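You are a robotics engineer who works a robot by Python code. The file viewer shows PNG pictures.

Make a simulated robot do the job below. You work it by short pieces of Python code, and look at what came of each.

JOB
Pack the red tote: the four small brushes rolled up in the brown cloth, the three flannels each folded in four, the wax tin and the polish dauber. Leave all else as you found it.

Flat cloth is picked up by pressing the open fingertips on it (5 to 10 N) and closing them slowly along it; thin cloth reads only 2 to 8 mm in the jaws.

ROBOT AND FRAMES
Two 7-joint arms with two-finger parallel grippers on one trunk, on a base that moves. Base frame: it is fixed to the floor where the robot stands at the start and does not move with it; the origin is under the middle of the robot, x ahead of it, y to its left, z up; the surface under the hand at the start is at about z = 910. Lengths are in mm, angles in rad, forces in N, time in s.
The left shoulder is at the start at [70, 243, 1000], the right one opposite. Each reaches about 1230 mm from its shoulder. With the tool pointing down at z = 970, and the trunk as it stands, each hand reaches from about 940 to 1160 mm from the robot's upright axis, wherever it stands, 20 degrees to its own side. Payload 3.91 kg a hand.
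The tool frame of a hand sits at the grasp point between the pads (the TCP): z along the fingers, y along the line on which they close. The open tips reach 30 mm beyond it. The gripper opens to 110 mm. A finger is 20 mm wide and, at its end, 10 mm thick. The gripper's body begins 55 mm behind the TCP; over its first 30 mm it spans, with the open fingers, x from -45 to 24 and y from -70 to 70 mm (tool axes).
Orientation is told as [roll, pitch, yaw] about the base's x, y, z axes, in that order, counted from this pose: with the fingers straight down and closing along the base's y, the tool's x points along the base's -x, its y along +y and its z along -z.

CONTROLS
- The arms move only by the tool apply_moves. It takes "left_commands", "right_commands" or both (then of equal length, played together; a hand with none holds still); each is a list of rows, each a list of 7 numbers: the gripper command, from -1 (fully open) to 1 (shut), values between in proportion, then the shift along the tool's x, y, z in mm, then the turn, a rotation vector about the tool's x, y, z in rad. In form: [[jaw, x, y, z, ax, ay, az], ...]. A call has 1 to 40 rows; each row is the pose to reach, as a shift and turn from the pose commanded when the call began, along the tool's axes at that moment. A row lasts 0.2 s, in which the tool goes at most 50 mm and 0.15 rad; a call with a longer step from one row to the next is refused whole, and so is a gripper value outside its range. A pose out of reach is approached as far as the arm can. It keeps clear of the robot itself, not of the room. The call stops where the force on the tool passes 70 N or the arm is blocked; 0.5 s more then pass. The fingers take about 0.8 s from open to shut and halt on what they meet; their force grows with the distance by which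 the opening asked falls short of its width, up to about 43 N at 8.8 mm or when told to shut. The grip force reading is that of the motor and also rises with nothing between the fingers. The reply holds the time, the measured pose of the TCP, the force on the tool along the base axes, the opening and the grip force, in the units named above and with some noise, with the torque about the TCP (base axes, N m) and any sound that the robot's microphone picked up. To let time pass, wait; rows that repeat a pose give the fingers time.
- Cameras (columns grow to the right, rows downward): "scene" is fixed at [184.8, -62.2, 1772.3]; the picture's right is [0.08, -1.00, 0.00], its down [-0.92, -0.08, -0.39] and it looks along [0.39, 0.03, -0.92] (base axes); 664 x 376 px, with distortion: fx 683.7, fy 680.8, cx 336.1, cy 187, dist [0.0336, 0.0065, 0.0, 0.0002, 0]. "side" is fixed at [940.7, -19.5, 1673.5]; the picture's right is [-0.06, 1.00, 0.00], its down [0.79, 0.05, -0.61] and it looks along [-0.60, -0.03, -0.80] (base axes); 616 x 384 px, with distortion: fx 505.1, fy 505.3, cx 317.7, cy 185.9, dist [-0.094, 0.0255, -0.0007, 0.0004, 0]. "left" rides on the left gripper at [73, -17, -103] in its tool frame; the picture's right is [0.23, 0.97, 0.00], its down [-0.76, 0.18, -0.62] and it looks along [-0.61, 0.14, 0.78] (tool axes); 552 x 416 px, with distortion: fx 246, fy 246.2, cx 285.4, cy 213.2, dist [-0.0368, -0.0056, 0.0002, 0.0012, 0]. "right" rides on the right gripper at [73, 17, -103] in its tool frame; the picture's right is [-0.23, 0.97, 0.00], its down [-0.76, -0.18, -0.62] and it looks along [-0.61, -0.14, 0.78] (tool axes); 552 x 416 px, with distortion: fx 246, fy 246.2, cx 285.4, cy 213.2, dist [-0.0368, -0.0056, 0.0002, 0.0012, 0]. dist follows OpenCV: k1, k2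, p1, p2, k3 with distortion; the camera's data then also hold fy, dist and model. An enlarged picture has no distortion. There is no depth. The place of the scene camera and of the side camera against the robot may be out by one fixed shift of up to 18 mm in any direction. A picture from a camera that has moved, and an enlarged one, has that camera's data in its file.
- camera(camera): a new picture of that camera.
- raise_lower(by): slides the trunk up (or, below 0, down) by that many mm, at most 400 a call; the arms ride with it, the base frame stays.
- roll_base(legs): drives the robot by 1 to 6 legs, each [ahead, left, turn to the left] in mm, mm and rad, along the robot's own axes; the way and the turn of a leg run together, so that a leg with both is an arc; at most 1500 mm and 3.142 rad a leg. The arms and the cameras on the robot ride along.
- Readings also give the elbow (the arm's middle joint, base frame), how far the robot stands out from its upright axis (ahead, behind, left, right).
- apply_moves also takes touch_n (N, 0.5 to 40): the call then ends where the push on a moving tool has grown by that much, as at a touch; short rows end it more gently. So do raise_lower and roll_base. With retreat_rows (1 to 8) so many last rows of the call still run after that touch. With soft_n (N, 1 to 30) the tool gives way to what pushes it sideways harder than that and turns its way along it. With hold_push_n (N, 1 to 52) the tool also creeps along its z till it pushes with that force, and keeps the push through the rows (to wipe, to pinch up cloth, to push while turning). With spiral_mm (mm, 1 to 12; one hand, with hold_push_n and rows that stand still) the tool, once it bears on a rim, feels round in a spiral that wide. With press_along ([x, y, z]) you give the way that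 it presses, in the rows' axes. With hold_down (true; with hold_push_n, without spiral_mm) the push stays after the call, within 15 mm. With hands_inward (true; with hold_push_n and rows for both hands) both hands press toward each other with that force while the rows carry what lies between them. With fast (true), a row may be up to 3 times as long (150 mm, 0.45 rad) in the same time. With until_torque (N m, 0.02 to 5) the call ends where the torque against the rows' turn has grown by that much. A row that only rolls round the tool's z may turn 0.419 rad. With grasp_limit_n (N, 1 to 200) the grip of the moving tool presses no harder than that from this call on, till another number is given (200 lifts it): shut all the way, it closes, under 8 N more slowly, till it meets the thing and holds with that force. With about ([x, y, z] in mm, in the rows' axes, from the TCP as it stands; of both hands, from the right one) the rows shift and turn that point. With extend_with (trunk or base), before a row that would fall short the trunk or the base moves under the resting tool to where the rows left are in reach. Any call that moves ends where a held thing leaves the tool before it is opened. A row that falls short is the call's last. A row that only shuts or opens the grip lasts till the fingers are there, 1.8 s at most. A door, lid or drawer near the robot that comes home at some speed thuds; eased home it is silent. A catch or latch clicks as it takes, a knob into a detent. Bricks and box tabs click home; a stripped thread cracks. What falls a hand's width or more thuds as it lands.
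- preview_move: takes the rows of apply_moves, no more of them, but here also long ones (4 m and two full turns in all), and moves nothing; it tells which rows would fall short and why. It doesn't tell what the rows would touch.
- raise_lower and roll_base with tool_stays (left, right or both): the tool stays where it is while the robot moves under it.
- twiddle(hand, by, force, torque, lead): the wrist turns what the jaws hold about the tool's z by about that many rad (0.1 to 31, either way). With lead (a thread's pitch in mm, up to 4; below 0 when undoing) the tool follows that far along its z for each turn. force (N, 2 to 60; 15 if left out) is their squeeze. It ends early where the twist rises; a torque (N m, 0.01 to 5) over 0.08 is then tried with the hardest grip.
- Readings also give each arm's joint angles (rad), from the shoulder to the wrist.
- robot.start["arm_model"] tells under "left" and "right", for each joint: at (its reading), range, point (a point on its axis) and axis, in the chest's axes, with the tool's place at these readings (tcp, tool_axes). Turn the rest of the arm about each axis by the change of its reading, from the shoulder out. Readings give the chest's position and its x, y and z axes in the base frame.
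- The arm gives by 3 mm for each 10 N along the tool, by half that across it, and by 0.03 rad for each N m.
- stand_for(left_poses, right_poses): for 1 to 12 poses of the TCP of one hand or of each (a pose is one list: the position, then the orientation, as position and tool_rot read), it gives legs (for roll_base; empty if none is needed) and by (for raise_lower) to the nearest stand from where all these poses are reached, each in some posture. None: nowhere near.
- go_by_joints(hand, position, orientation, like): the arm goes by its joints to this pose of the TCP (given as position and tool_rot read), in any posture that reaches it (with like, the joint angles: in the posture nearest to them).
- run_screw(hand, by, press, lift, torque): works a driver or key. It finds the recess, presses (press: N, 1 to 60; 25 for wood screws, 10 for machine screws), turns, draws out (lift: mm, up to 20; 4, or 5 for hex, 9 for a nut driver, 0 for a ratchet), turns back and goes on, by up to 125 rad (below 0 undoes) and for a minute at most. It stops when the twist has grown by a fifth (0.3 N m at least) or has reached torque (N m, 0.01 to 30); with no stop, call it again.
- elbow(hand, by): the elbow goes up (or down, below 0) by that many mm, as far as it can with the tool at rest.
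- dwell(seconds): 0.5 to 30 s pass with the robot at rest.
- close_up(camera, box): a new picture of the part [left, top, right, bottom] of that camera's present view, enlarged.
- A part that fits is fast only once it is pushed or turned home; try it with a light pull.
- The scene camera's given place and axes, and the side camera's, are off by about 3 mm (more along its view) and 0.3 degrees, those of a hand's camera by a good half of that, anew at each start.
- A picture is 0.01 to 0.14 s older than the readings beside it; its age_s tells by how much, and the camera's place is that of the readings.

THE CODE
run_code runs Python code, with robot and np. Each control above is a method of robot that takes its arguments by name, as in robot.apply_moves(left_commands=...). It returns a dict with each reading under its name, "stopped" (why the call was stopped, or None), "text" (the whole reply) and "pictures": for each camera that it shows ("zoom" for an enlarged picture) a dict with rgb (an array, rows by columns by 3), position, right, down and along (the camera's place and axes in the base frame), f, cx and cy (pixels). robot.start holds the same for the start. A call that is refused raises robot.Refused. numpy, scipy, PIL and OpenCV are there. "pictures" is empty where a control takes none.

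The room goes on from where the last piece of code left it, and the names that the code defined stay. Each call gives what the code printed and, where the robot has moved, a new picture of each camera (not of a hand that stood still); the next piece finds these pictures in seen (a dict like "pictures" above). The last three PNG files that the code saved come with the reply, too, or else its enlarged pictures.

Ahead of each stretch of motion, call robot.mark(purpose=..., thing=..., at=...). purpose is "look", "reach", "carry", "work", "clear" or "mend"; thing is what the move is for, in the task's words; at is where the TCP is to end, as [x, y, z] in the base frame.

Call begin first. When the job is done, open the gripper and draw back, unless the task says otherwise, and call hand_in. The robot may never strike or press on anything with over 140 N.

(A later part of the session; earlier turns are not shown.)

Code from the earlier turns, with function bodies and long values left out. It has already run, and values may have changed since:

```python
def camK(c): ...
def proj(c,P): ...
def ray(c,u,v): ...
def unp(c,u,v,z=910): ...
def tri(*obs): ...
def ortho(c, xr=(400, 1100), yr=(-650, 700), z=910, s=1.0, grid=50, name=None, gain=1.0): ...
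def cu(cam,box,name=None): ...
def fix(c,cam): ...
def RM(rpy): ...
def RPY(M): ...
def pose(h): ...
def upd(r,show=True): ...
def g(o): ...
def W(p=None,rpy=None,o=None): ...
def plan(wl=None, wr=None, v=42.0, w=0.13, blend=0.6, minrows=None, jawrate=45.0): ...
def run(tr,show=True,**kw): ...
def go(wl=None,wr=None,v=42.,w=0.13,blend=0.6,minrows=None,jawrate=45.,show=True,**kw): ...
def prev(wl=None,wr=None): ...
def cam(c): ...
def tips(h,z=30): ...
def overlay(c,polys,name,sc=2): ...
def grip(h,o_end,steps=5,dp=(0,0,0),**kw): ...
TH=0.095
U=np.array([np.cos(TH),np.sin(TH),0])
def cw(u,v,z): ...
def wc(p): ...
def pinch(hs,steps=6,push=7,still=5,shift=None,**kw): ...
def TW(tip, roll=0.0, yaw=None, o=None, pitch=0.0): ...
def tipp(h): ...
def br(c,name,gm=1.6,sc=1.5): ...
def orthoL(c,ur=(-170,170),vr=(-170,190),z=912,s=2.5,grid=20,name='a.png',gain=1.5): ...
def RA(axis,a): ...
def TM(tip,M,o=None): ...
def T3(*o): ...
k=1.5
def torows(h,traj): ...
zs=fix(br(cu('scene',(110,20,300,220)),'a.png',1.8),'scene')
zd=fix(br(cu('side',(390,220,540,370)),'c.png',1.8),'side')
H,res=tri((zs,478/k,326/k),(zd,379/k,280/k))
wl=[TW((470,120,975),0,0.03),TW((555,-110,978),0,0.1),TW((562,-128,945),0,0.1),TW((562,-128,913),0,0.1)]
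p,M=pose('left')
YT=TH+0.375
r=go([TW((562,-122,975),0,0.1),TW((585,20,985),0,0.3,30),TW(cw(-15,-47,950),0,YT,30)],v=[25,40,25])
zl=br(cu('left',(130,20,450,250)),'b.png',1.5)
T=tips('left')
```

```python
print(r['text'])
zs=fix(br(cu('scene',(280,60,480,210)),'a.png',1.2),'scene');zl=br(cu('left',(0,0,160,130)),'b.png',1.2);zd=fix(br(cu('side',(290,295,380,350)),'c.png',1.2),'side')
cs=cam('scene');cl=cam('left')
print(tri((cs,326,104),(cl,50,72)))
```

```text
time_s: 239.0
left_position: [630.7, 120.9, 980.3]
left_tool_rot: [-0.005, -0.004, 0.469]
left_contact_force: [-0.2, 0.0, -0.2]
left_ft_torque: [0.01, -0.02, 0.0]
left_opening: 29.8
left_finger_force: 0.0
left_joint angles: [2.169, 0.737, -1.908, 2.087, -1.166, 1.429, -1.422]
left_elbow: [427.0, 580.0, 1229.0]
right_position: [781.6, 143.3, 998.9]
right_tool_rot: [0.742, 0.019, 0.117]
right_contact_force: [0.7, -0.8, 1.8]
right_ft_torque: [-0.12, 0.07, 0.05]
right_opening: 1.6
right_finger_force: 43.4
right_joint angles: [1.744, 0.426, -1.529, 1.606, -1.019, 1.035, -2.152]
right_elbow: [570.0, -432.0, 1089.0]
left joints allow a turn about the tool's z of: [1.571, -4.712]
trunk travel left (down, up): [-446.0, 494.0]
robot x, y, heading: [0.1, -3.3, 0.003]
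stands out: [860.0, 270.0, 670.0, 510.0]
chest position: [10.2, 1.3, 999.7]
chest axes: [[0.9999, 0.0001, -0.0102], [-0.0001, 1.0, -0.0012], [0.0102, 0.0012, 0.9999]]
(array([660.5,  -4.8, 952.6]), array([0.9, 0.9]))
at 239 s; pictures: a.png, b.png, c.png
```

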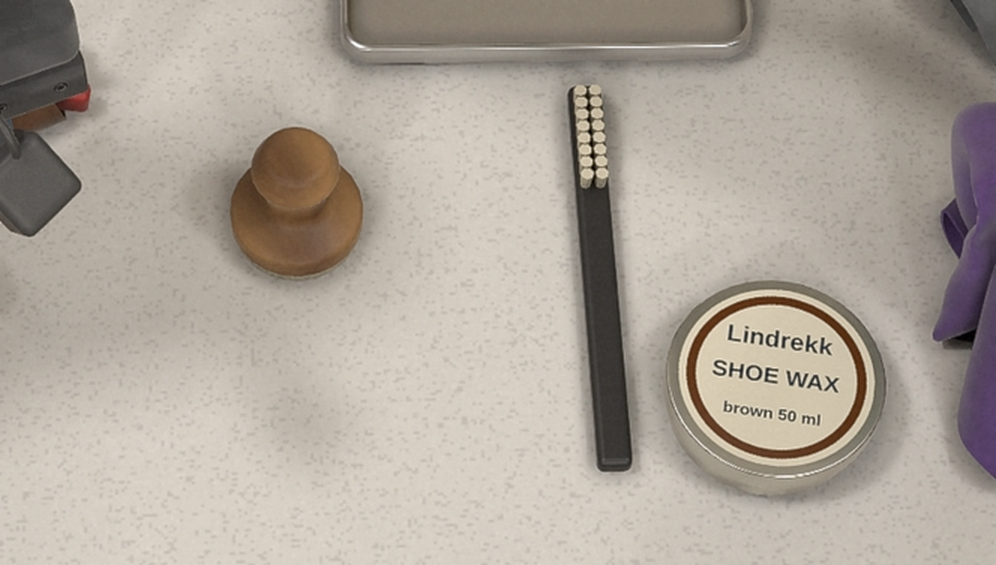

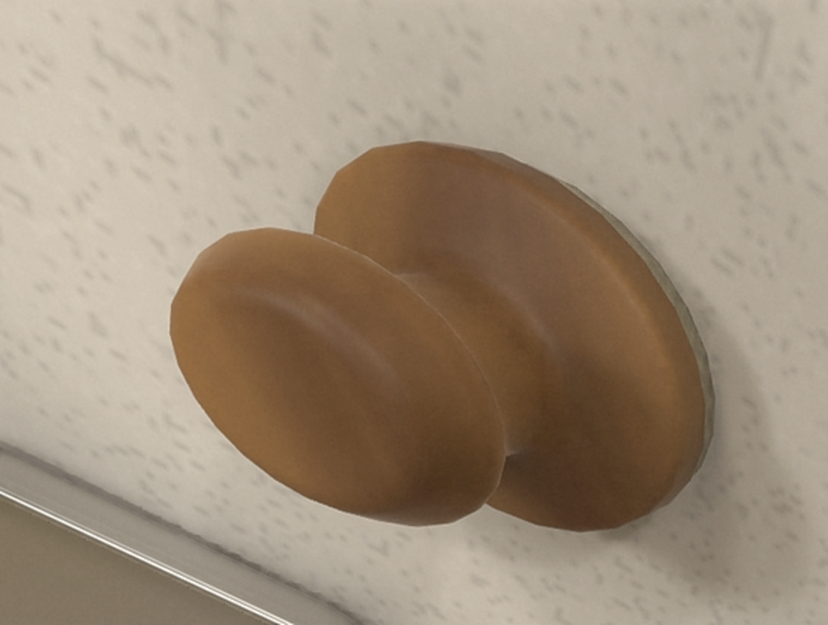

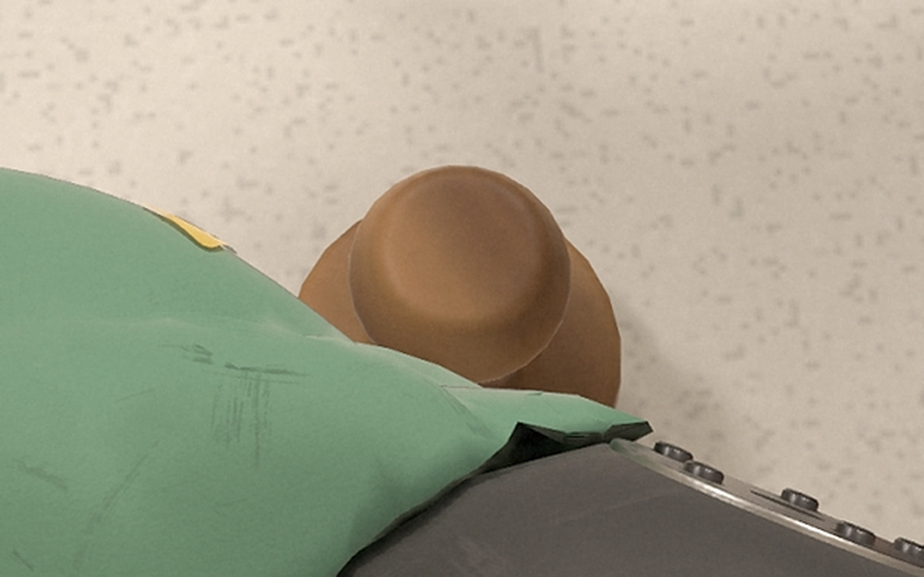

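```python
robot.mark(purpose='mend',thing='tan small brush',at=list(cw(-150,-70,950)))
r=go([TW(cw(-15,-47,920),0,YT),TW(cw(-15,-47,912),0,YT)],v=[14,5],blend=0.3)
p,M=pose('left'); r=run({'left':[(p,M,0)]})
if 9<r['left_opening']<15:
    r=go([TW(cw(-45,-45,918),0,YT-0.1),TW(cw(-110,-35,920),0,TH+0.05),TW(cw(-160,-30,920),0,TH+0.03)],v=8,blend=0.3,touch_n=24)
zl=br(cam('right'),'b.png',1.5);zs=fix(br(cu('scene',(110,0,350,220)),'a.png',1.8),'scene');zd=fix(br(cu('side',(350,220,540,384)),'c.png',1.8),'side')
```

```text
t=240.3 stop=None
 left: [630.4, 120.1, 942.0] rot [0.005, 0.003, 0.47] F [-0.1, 0.3, 0.1] open 29.8 grip 0.0
 right: [781.6, 143.2, 999.0] rot [0.742, 0.019, 0.117] F [0.8, -1.0, 1.5] open 1.6 grip 43.3
t=241.1 stop=None
 left: [630.6, 120.1, 942.6] rot [0.005, 0.003, 0.47] F [-0.3, 0.2, 0.8] open 11.8 grip 43.4
 right: [781.5, 143.3, 998.9] rot [0.742, 0.019, 0.117] F [0.4, -0.7, 1.6] open 1.6 grip 42.9
t=246.0 stop=stopped in row 14 (left hand): the force on the tool changed by as much as was asked; the commanded pose now lies on the row's line, as far along as the tool got
 left: [541.0, 124.6, 950.9] rot [-0.003, -0.014, 0.15] F [3.7, 0.7, 0.7] open 11.8 grip 43.1
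 right: [775.8, 144.0, 995.7] rot [0.731, 0.037, 0.138] F [-3.1, -1.8, 0.3] open 1.7 grip 42.9
at 247 s; pictures: scene, right, left, side, b.png, a.png, c.png
```

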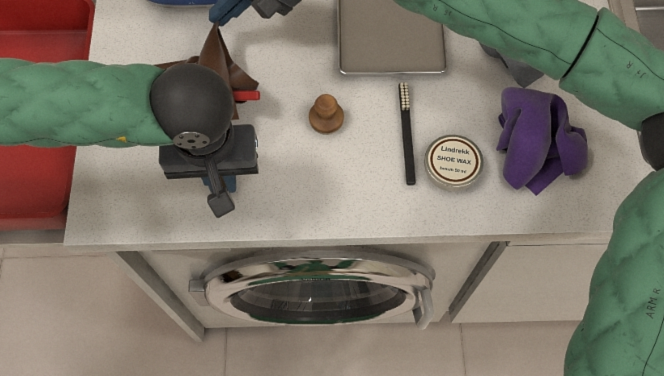

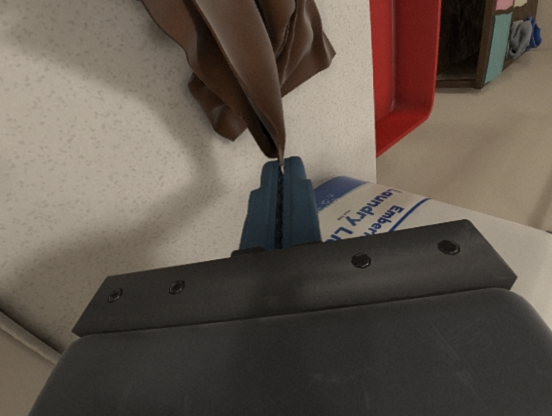

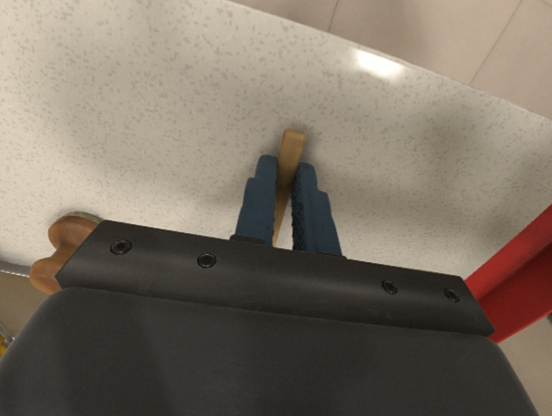

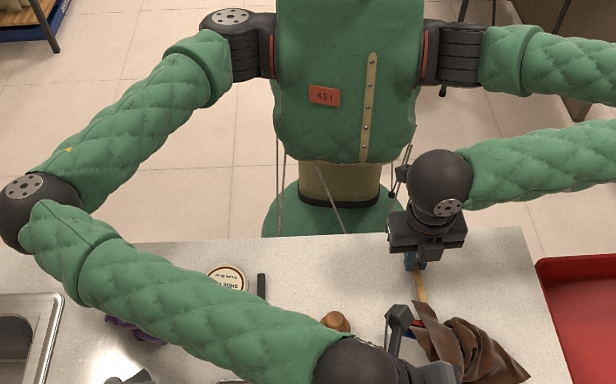

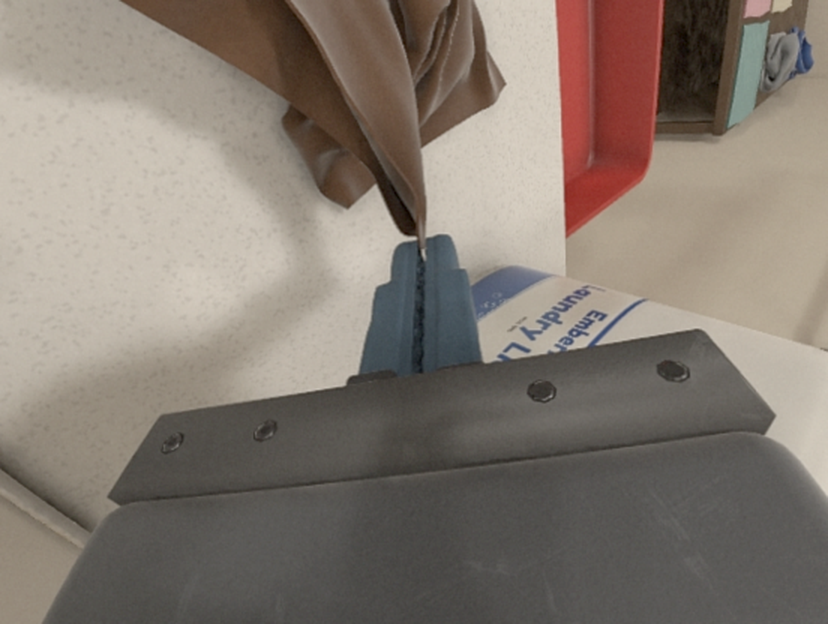

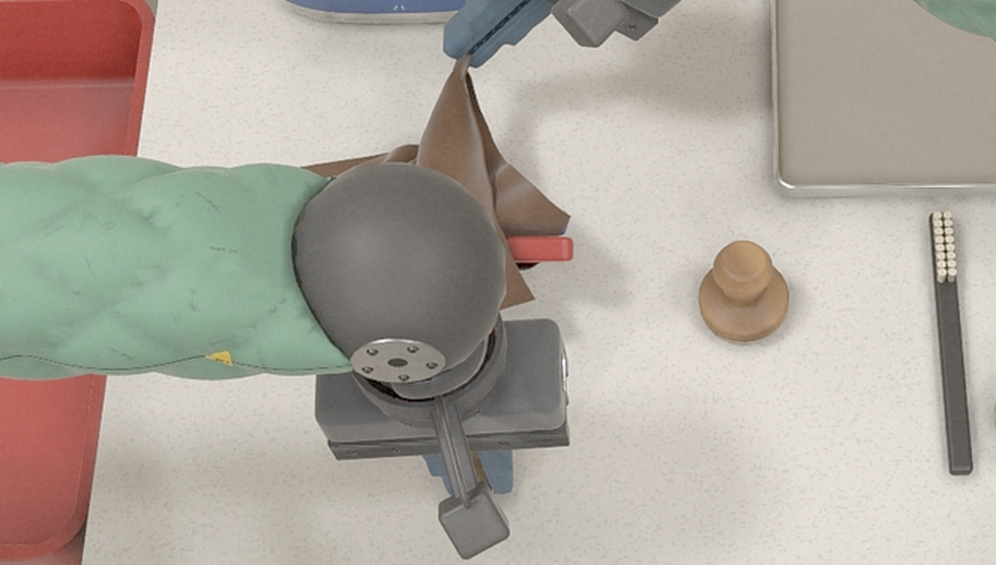

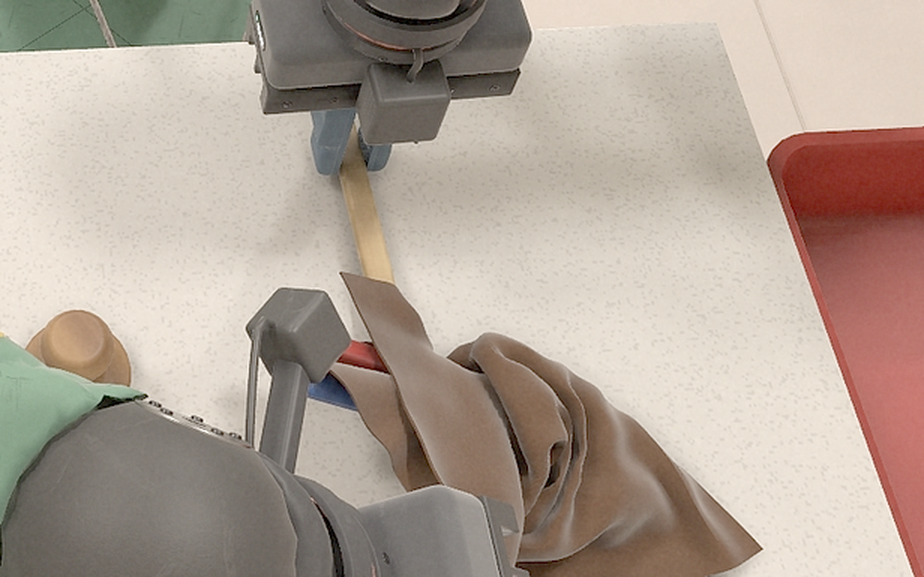

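```python
for i in range(6):
    pl,Ml=pose('left')
    r=upd(robot.apply_moves(left_commands=[[1,*(Ml.T@(-U*2.6*(j+1))),0,0,0] for j in range(7)]),show=False)
    print(r['stopped'],wc(tipp('left')),r['left_contact_force'],r['right_contact_force'],r['left_opening'],r['right_opening'])
    if abs(r['left_contact_force'][0])<3 or r['stopped'] or r['left_opening']<8 or abs(r['right_contact_force'][0])>52: break
zl=br(cam('right'),'b.png',1.5);zs=fix(br(cu('scene',(110,0,350,220)),'a.png',1.8),'scene');zd=fix(br(cu('side',(350,220,540,384)),'c.png',1.8),'side')
```

```text
None [-122.8  -34.7  920.1] [1.6, 0.3, 0.1] [-1.2, -1.0, 0.7] 11.8 1.7
at 252 s; pictures: scene, left, side, b.png, a.png, c.png
```

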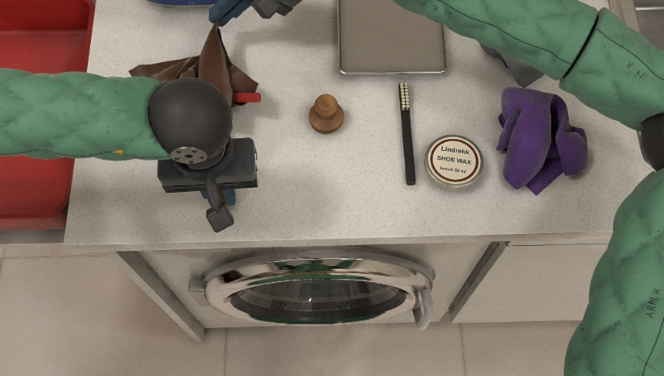

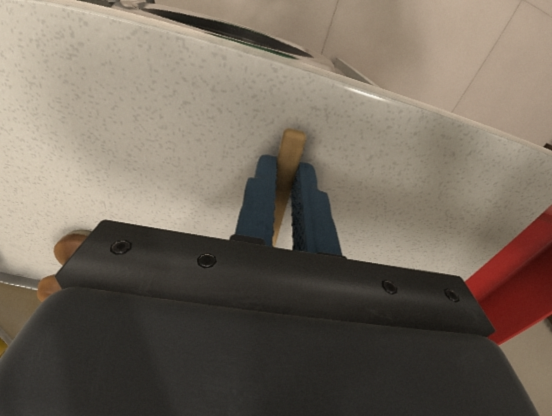

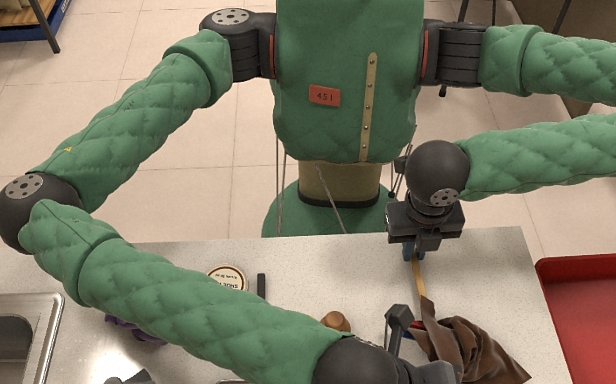

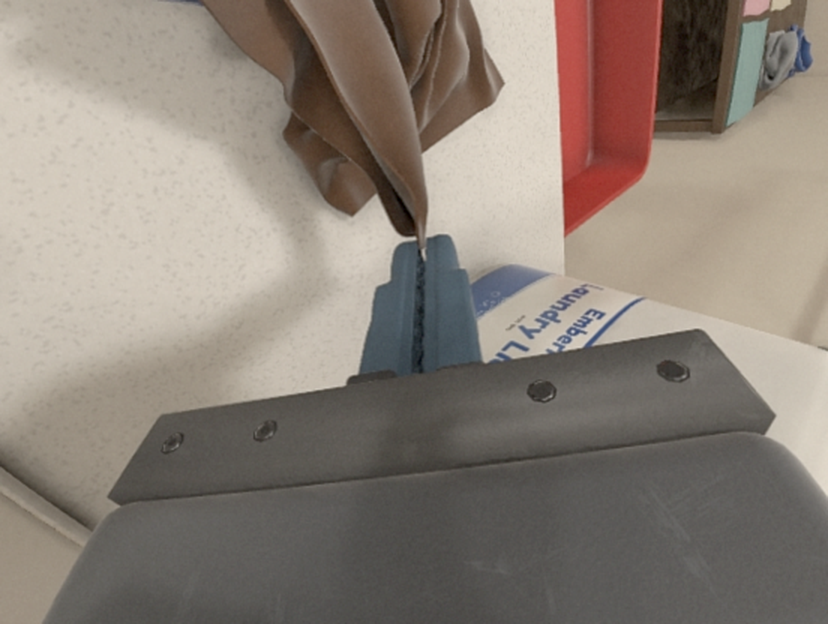

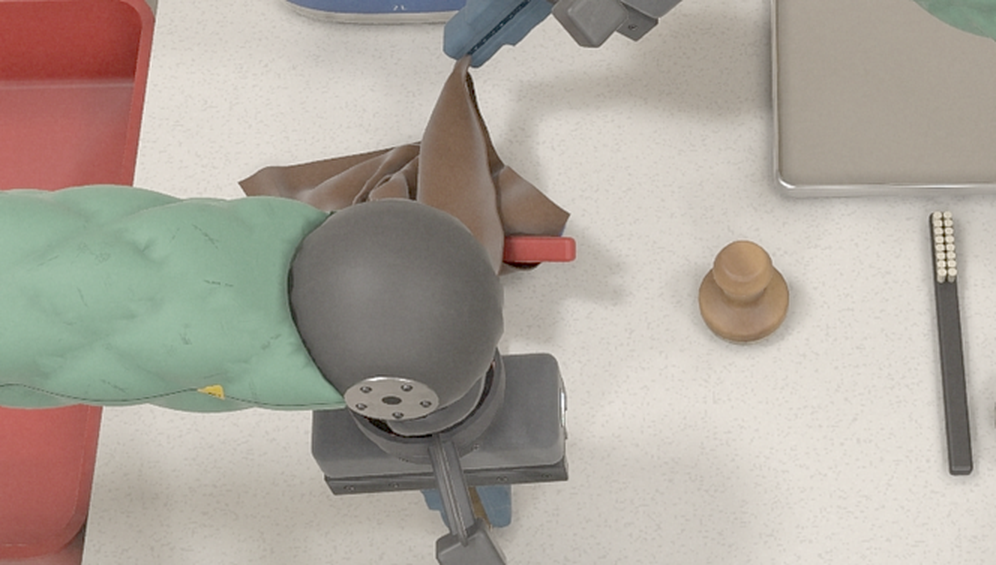

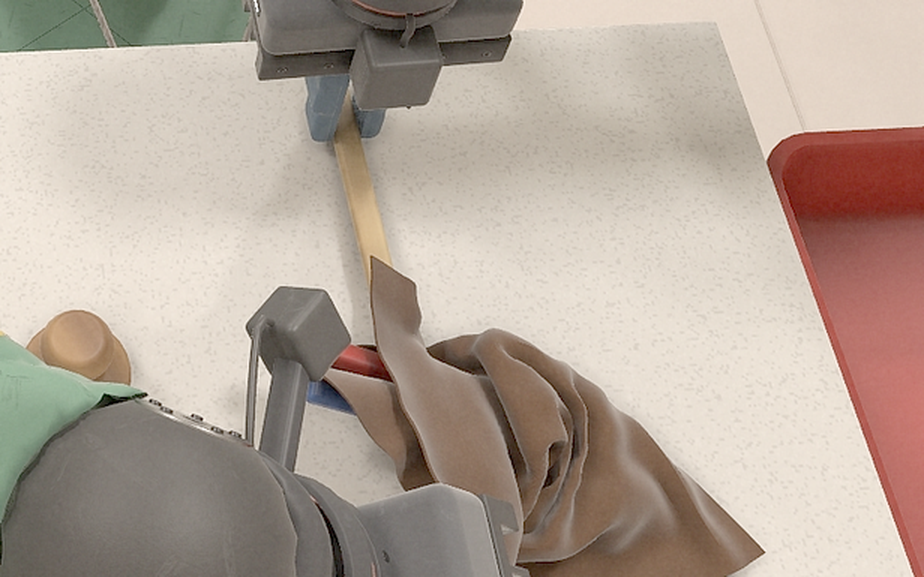

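```python
r=go([TW(cw(-190,-35,922),0,TH+0.03)],v=8,blend=0.3,touch_n=15)
zs=fix(br(cu('scene',(110,0,350,220)),'a.png',1.8),'scene');zd=fix(br(cu('side',(350,220,540,384)),'c.png',1.8),'side')
```

```text
t=255.5 stop=None
 left: [455.0, 116.1, 951.6] rot [0.003, 0.0, 0.122] F [-0.6, 0.4, -0.3] open 11.8 grip 42.5
 right: [776.2, 143.8, 996.6] rot [0.733, 0.033, 0.134] F [0.8, -0.8, 1.6] open 1.7 grip 42.6
at 255 s; pictures: scene, left, side, a.png, c.png
```

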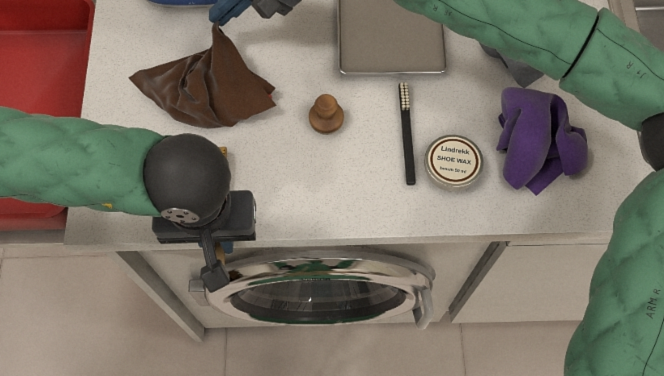

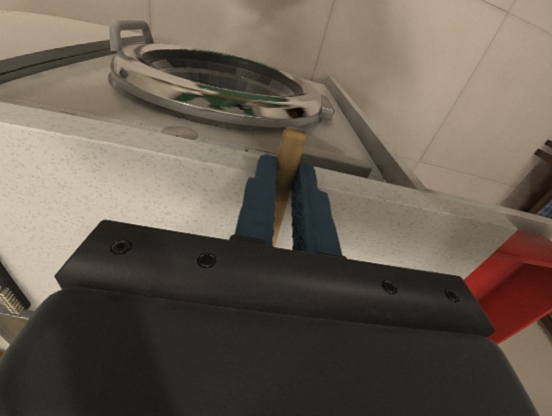

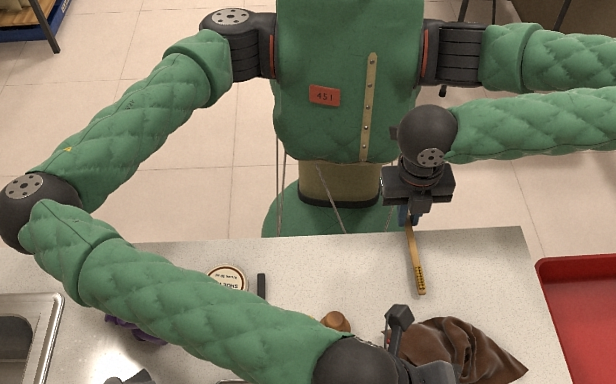

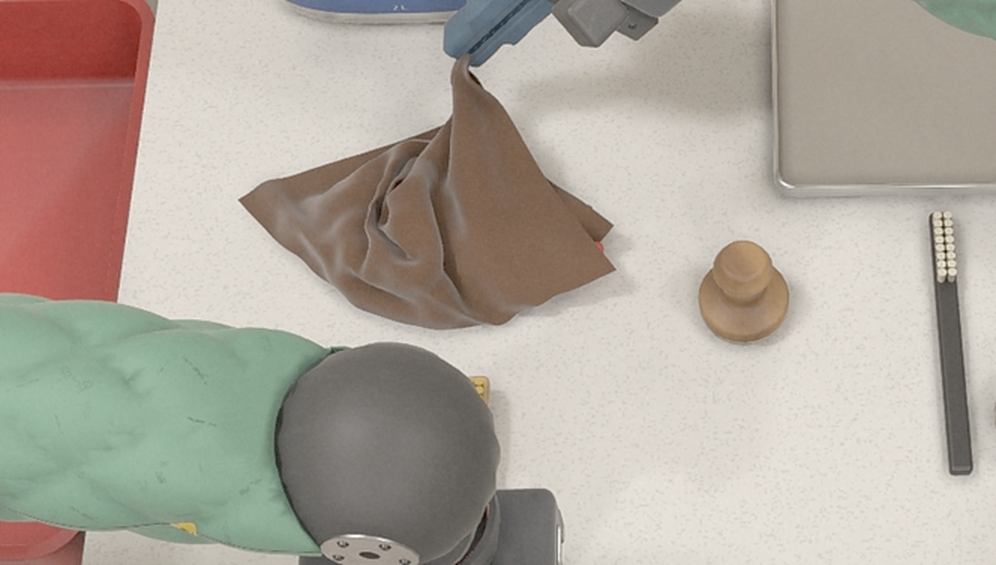

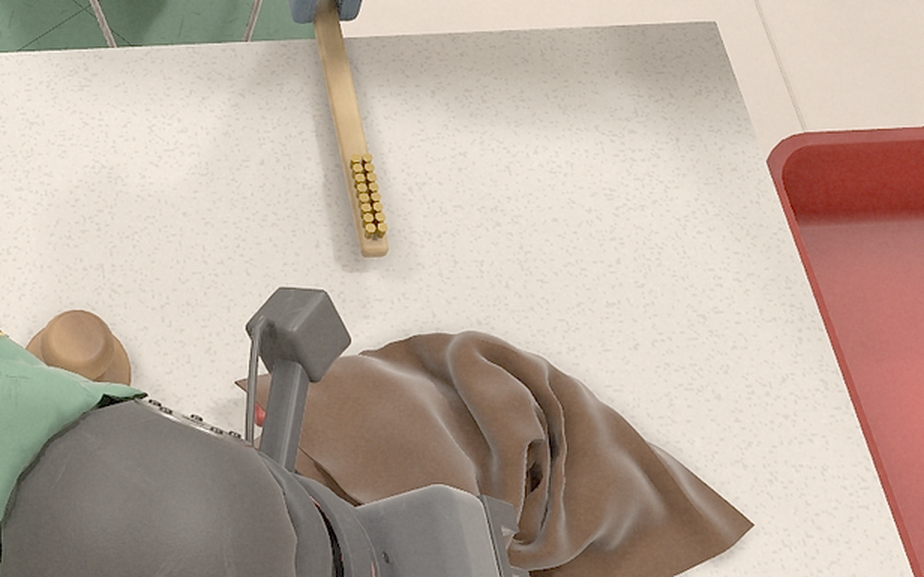

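```python
wl=[TW((462,40,945),0,0.1),TW((500,-88,950),0,0.1),TW((580,-98,938),0,0.1),TW((582,-98,912.3),0,0.1)]
wr=[TW(cw(115,-10,1000),0.7),TW(cw(80,10,1035),0.6),TW(cw(60,25,1060),0.55),TW(cw(55,28,1065),0.55)]
r=go(wl,wr,v=[30,40,30,12],blend=0.5)
p,M=pose('left'); r=run({'left':[(p,M,22)]})
r=go([TW((580,-98,985),0,0.1),TW((530,-90,1000),0,0.1,30)],v=[25,30],blend=0.3)
zl=br(cam('right'),'b.png',1.5);zs=fix(br(cu('scene',(90,0,350,220)),'a.png',1.8),'scene');zd=br(cu('left',(330,100,552,300)),'c.png',1.8)
```

```text
t=259.8 stop=None
 left: [581.8, -98.4, 941.9] rot [0.0, 0.0, 0.101] F [-0.8, -0.1, 1.3] open 11.8 grip 42.9
 right: [694.4, 186.5, 1090.2] rot [0.553, 0.002, 0.094] F [0.5, -0.8, 0.7] open 1.7 grip 43.0
t=260.6 stop=None
 left: [582.0, -98.5, 942.5] rot [0.0, 0.002, 0.101] F [-0.1, 0.0, 0.4] open 21.7 grip 0.2
 right: [694.4, 186.3, 1090.2] rot [0.553, 0.002, 0.094] F [0.2, -0.9, 0.4] open 1.7 grip 43.2
t=262.3 stop=None
 left: [530.2, -89.6, 1029.5] rot [-0.002, 0.0, 0.099] F [-0.4, 0.0, 0.2] open 28.7 grip 0.1
 right: [694.8, 186.4, 1089.9] rot [0.553, 0.002, 0.094] F [0.5, -1.1, 0.6] open 1.7 grip 42.8
at 263 s; pictures: scene, right, left, side, b.png, a.png, c.png
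```

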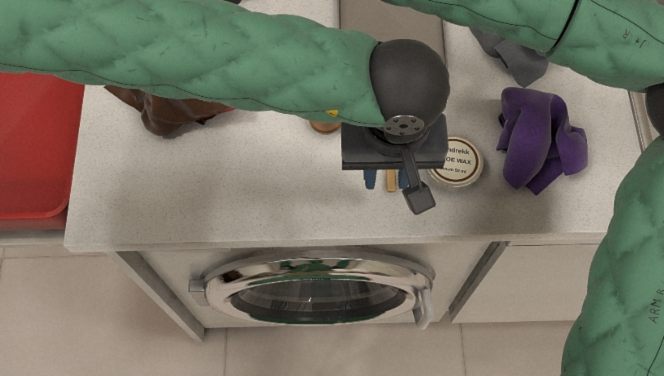

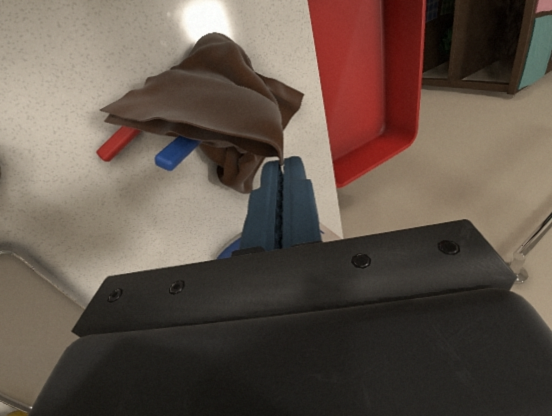

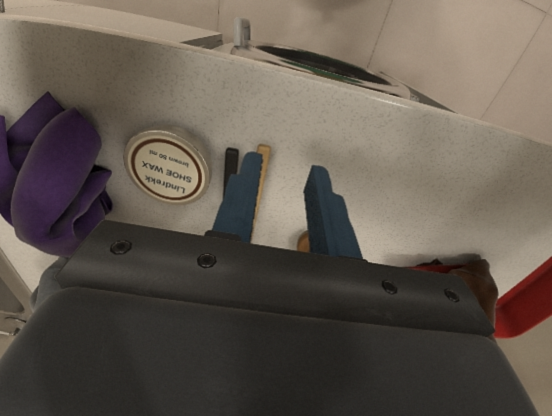

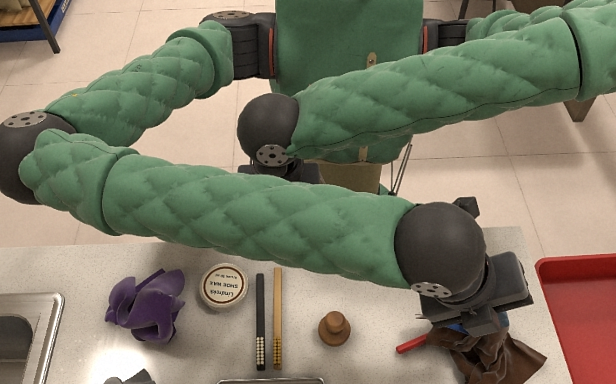

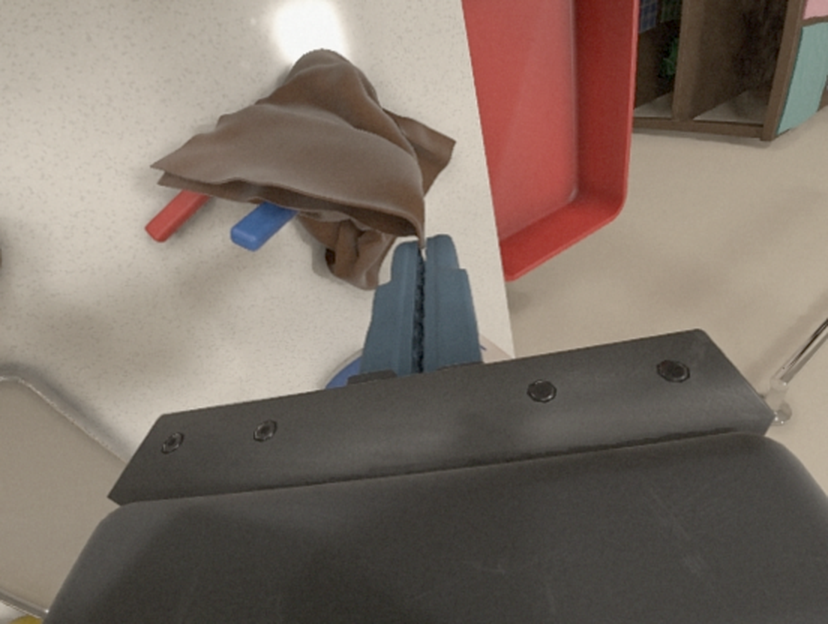

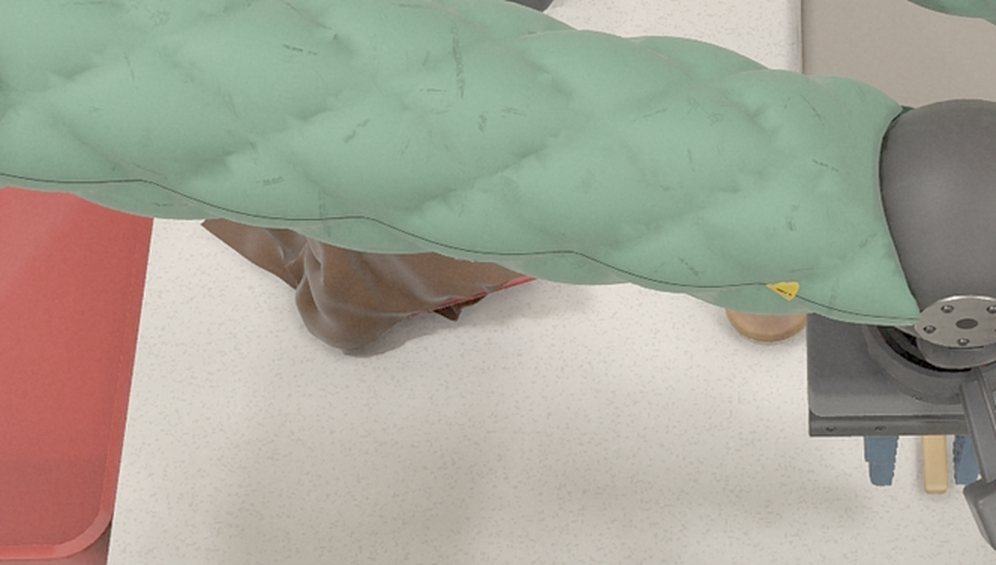

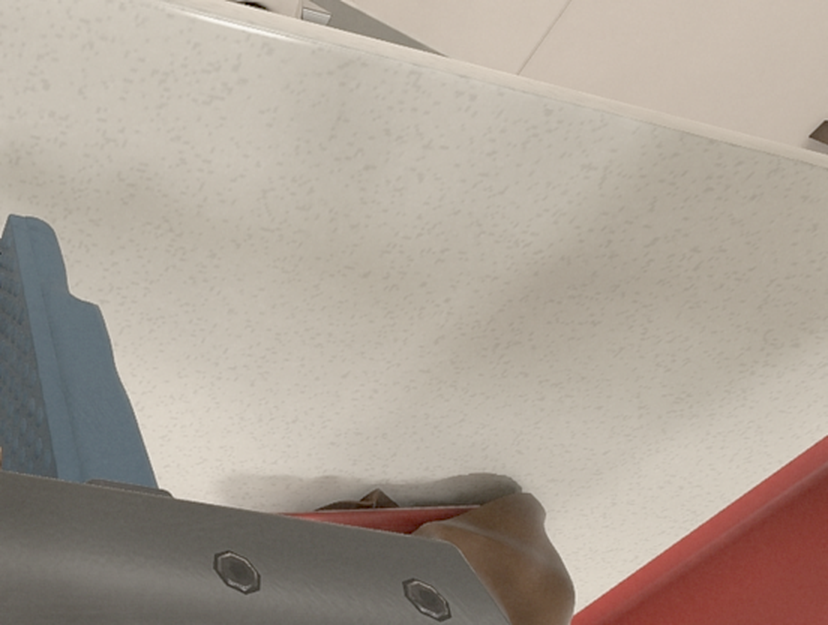

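```python
r=go([TW((500,40,1010),0,0.1),TW((490,170,1000),0,0.1,pitch=-0.35)],v=40)
zr=br(cu('right',(80,20,330,220)),'b.png',1.6);zs=fix(br(cu('scene',(90,0,330,200)),'a.png',1.8),'scene');zl=br(cam('left'),'c.png',1.6)
```

```text
t=265.6 stop=None
 left: [479.2, 169.5, 1028.7] rot [-0.002, -0.353, 0.098] F [-0.3, -0.2, 0.2] open 28.7 grip 0.0
 right: [694.3, 187.6, 1090.1] rot [0.552, 0.002, 0.094] F [0.4, -1.2, 0.7] open 1.7 grip 43.4
at 266 s; pictures: scene, left, side, b.png, a.png, c.png
```

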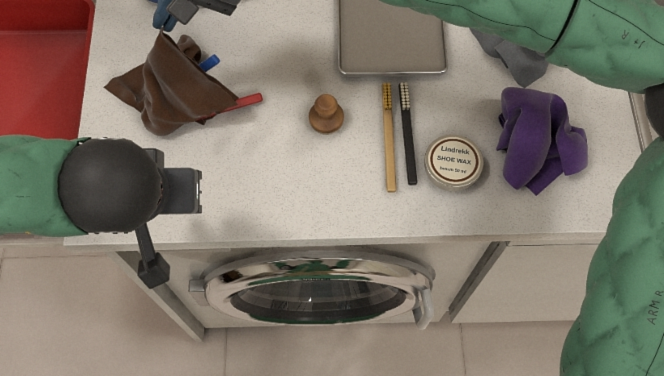

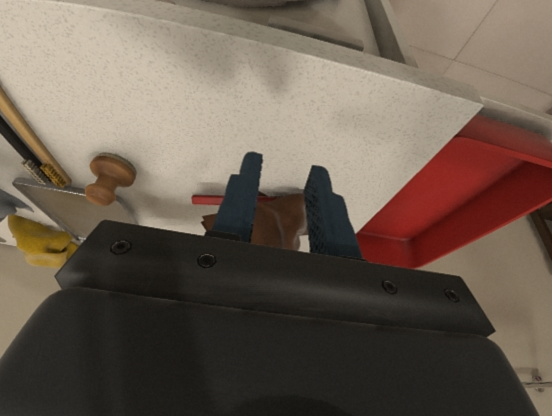

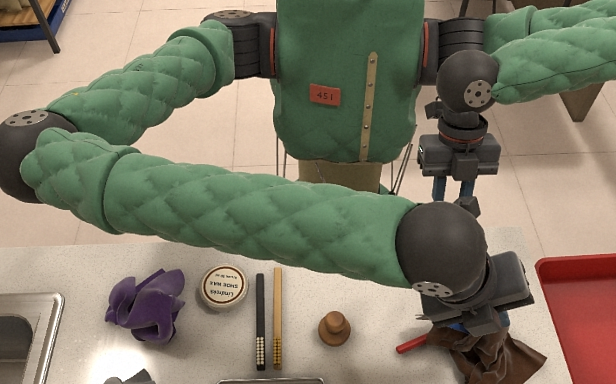

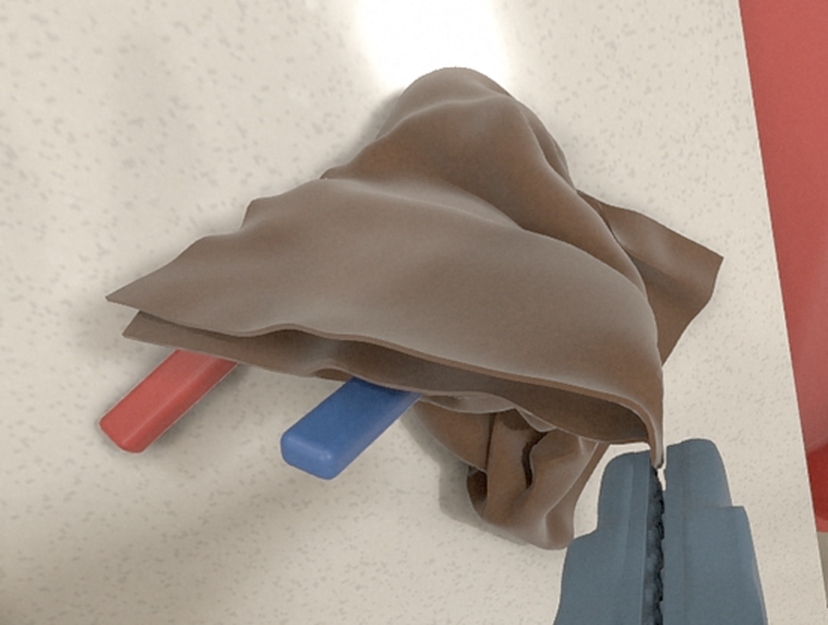

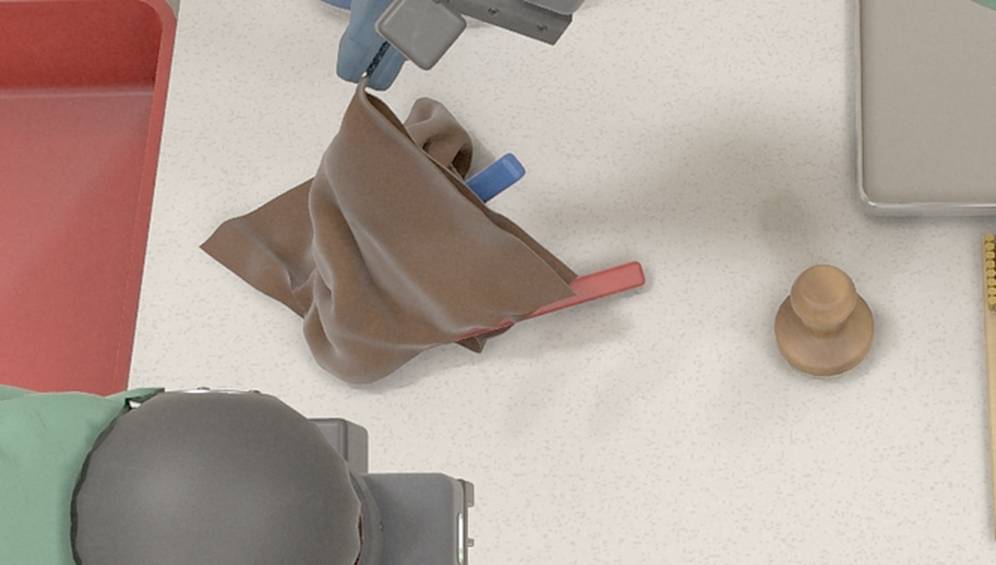

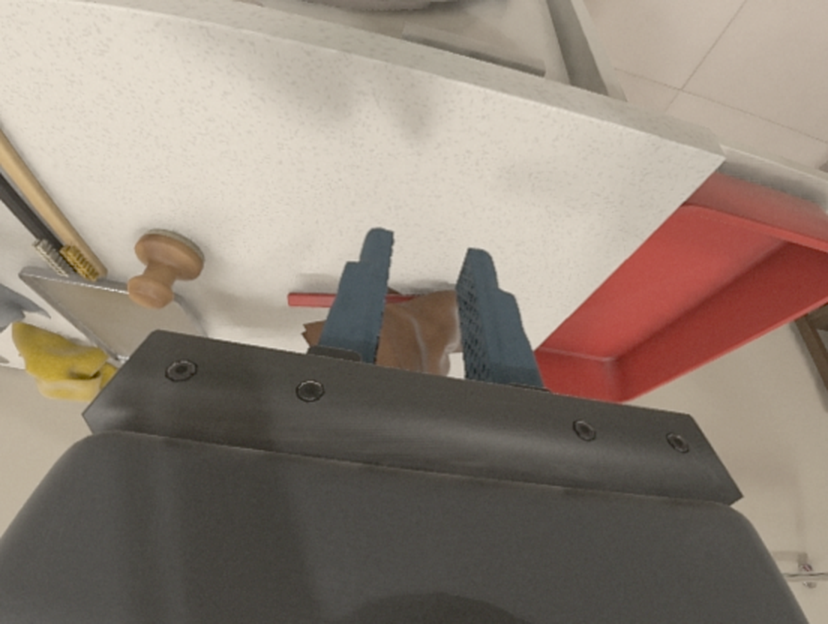

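```python
r=go(wr=[TW(cw(45,50,1110),0.5),TW(cw(40,70,1165),0.5)],v=12)
zr=br(cu('right',(80,20,400,260)),'b.png',1.6);zs=fix(br(cu('scene',(50,0,290,200)),'a.png',1.8),'scene');zl=br(cam('left'),'c.png',1.6)
```

```text
t=269.1 stop=None
 left: [479.1, 169.5, 1028.7] rot [-0.002, -0.353, 0.098] F [-0.4, 0.1, 0.0] open 28.7 grip 0.1
 right: [674.8, 226.9, 1191.4] rot [0.497, -0.002, 0.096] F [0.4, -0.8, 0.5] open 1.7 grip 43.5
at 270 s; pictures: scene, right, side, b.png, a.png, c.png
```

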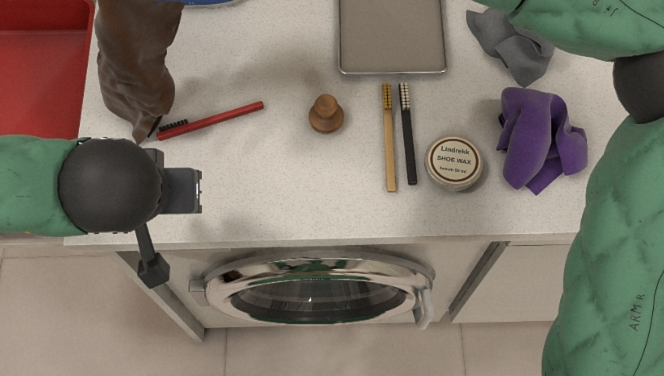

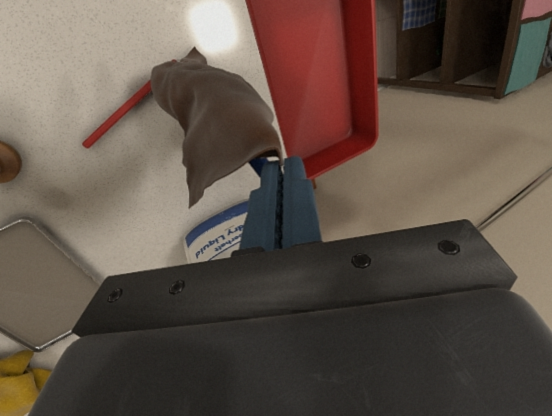

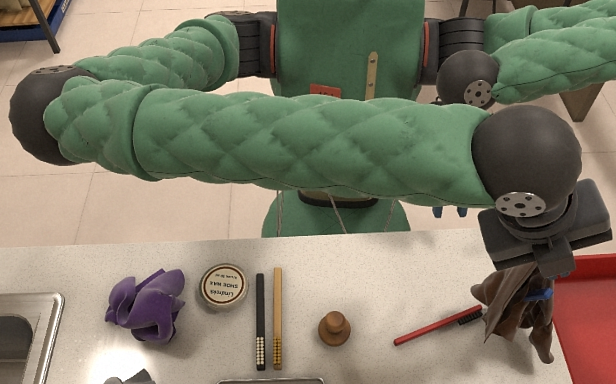

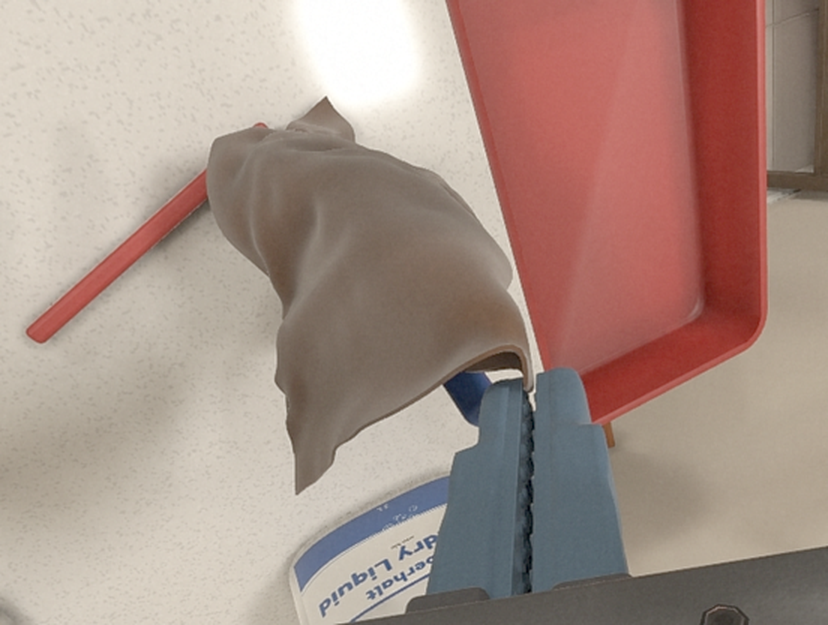

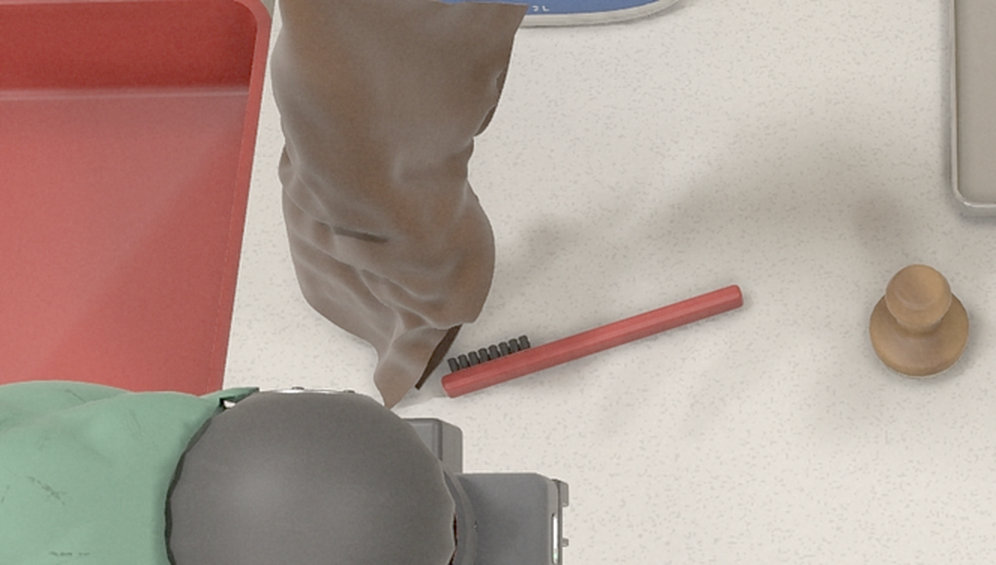

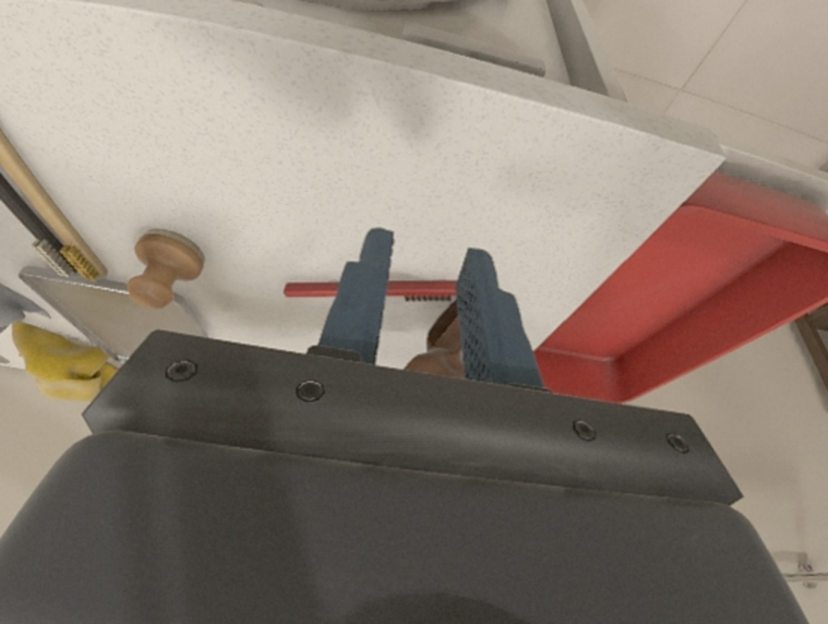

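```python
r=go([TW((480,330,1020),0,0.1),TW((520,480,1030),0,0.1)],v=45)
r=go(wr=[TW(cw(45,95,1140),0.45),TW(cw(15,105,1080),0.35),TW(cw(-50,105,1005),0.2),TW(cw(-125,100,945),0.1)],v=20)
zr=br(cu('right',(130,60,450,300)),'b.png',1.6);zs=fix(br(cu('scene',(50,0,290,230)),'a.png',1.8),'scene');zl=br(cu('left',(0,30,300,280)),'c.png',1.6)
```

```text
t=272.8 stop=None
 left: [519.7, 479.1, 1060.7] rot [0.004, 0.002, 0.098] F [-0.3, 0.0, 0.3] open 28.7 grip 0.0
 right: [674.7, 226.3, 1191.8] rot [0.497, -0.002, 0.096] F [0.4, -1.0, 0.2] open 1.7 grip 43.3
t=276.7 stop=None
 left: [519.8, 479.3, 1060.7] rot [0.005, 0.0, 0.098] F [-0.4, -0.2, -0.2] open 28.7 grip 0.1
 right: [508.0, 254.3, 974.9] rot [0.105, 0.002, 0.094] F [0.0, -0.6, 0.3] open 1.7 grip 42.9
at 277 s; pictures: scene, right, left, side, b.png, a.png, c.png
```

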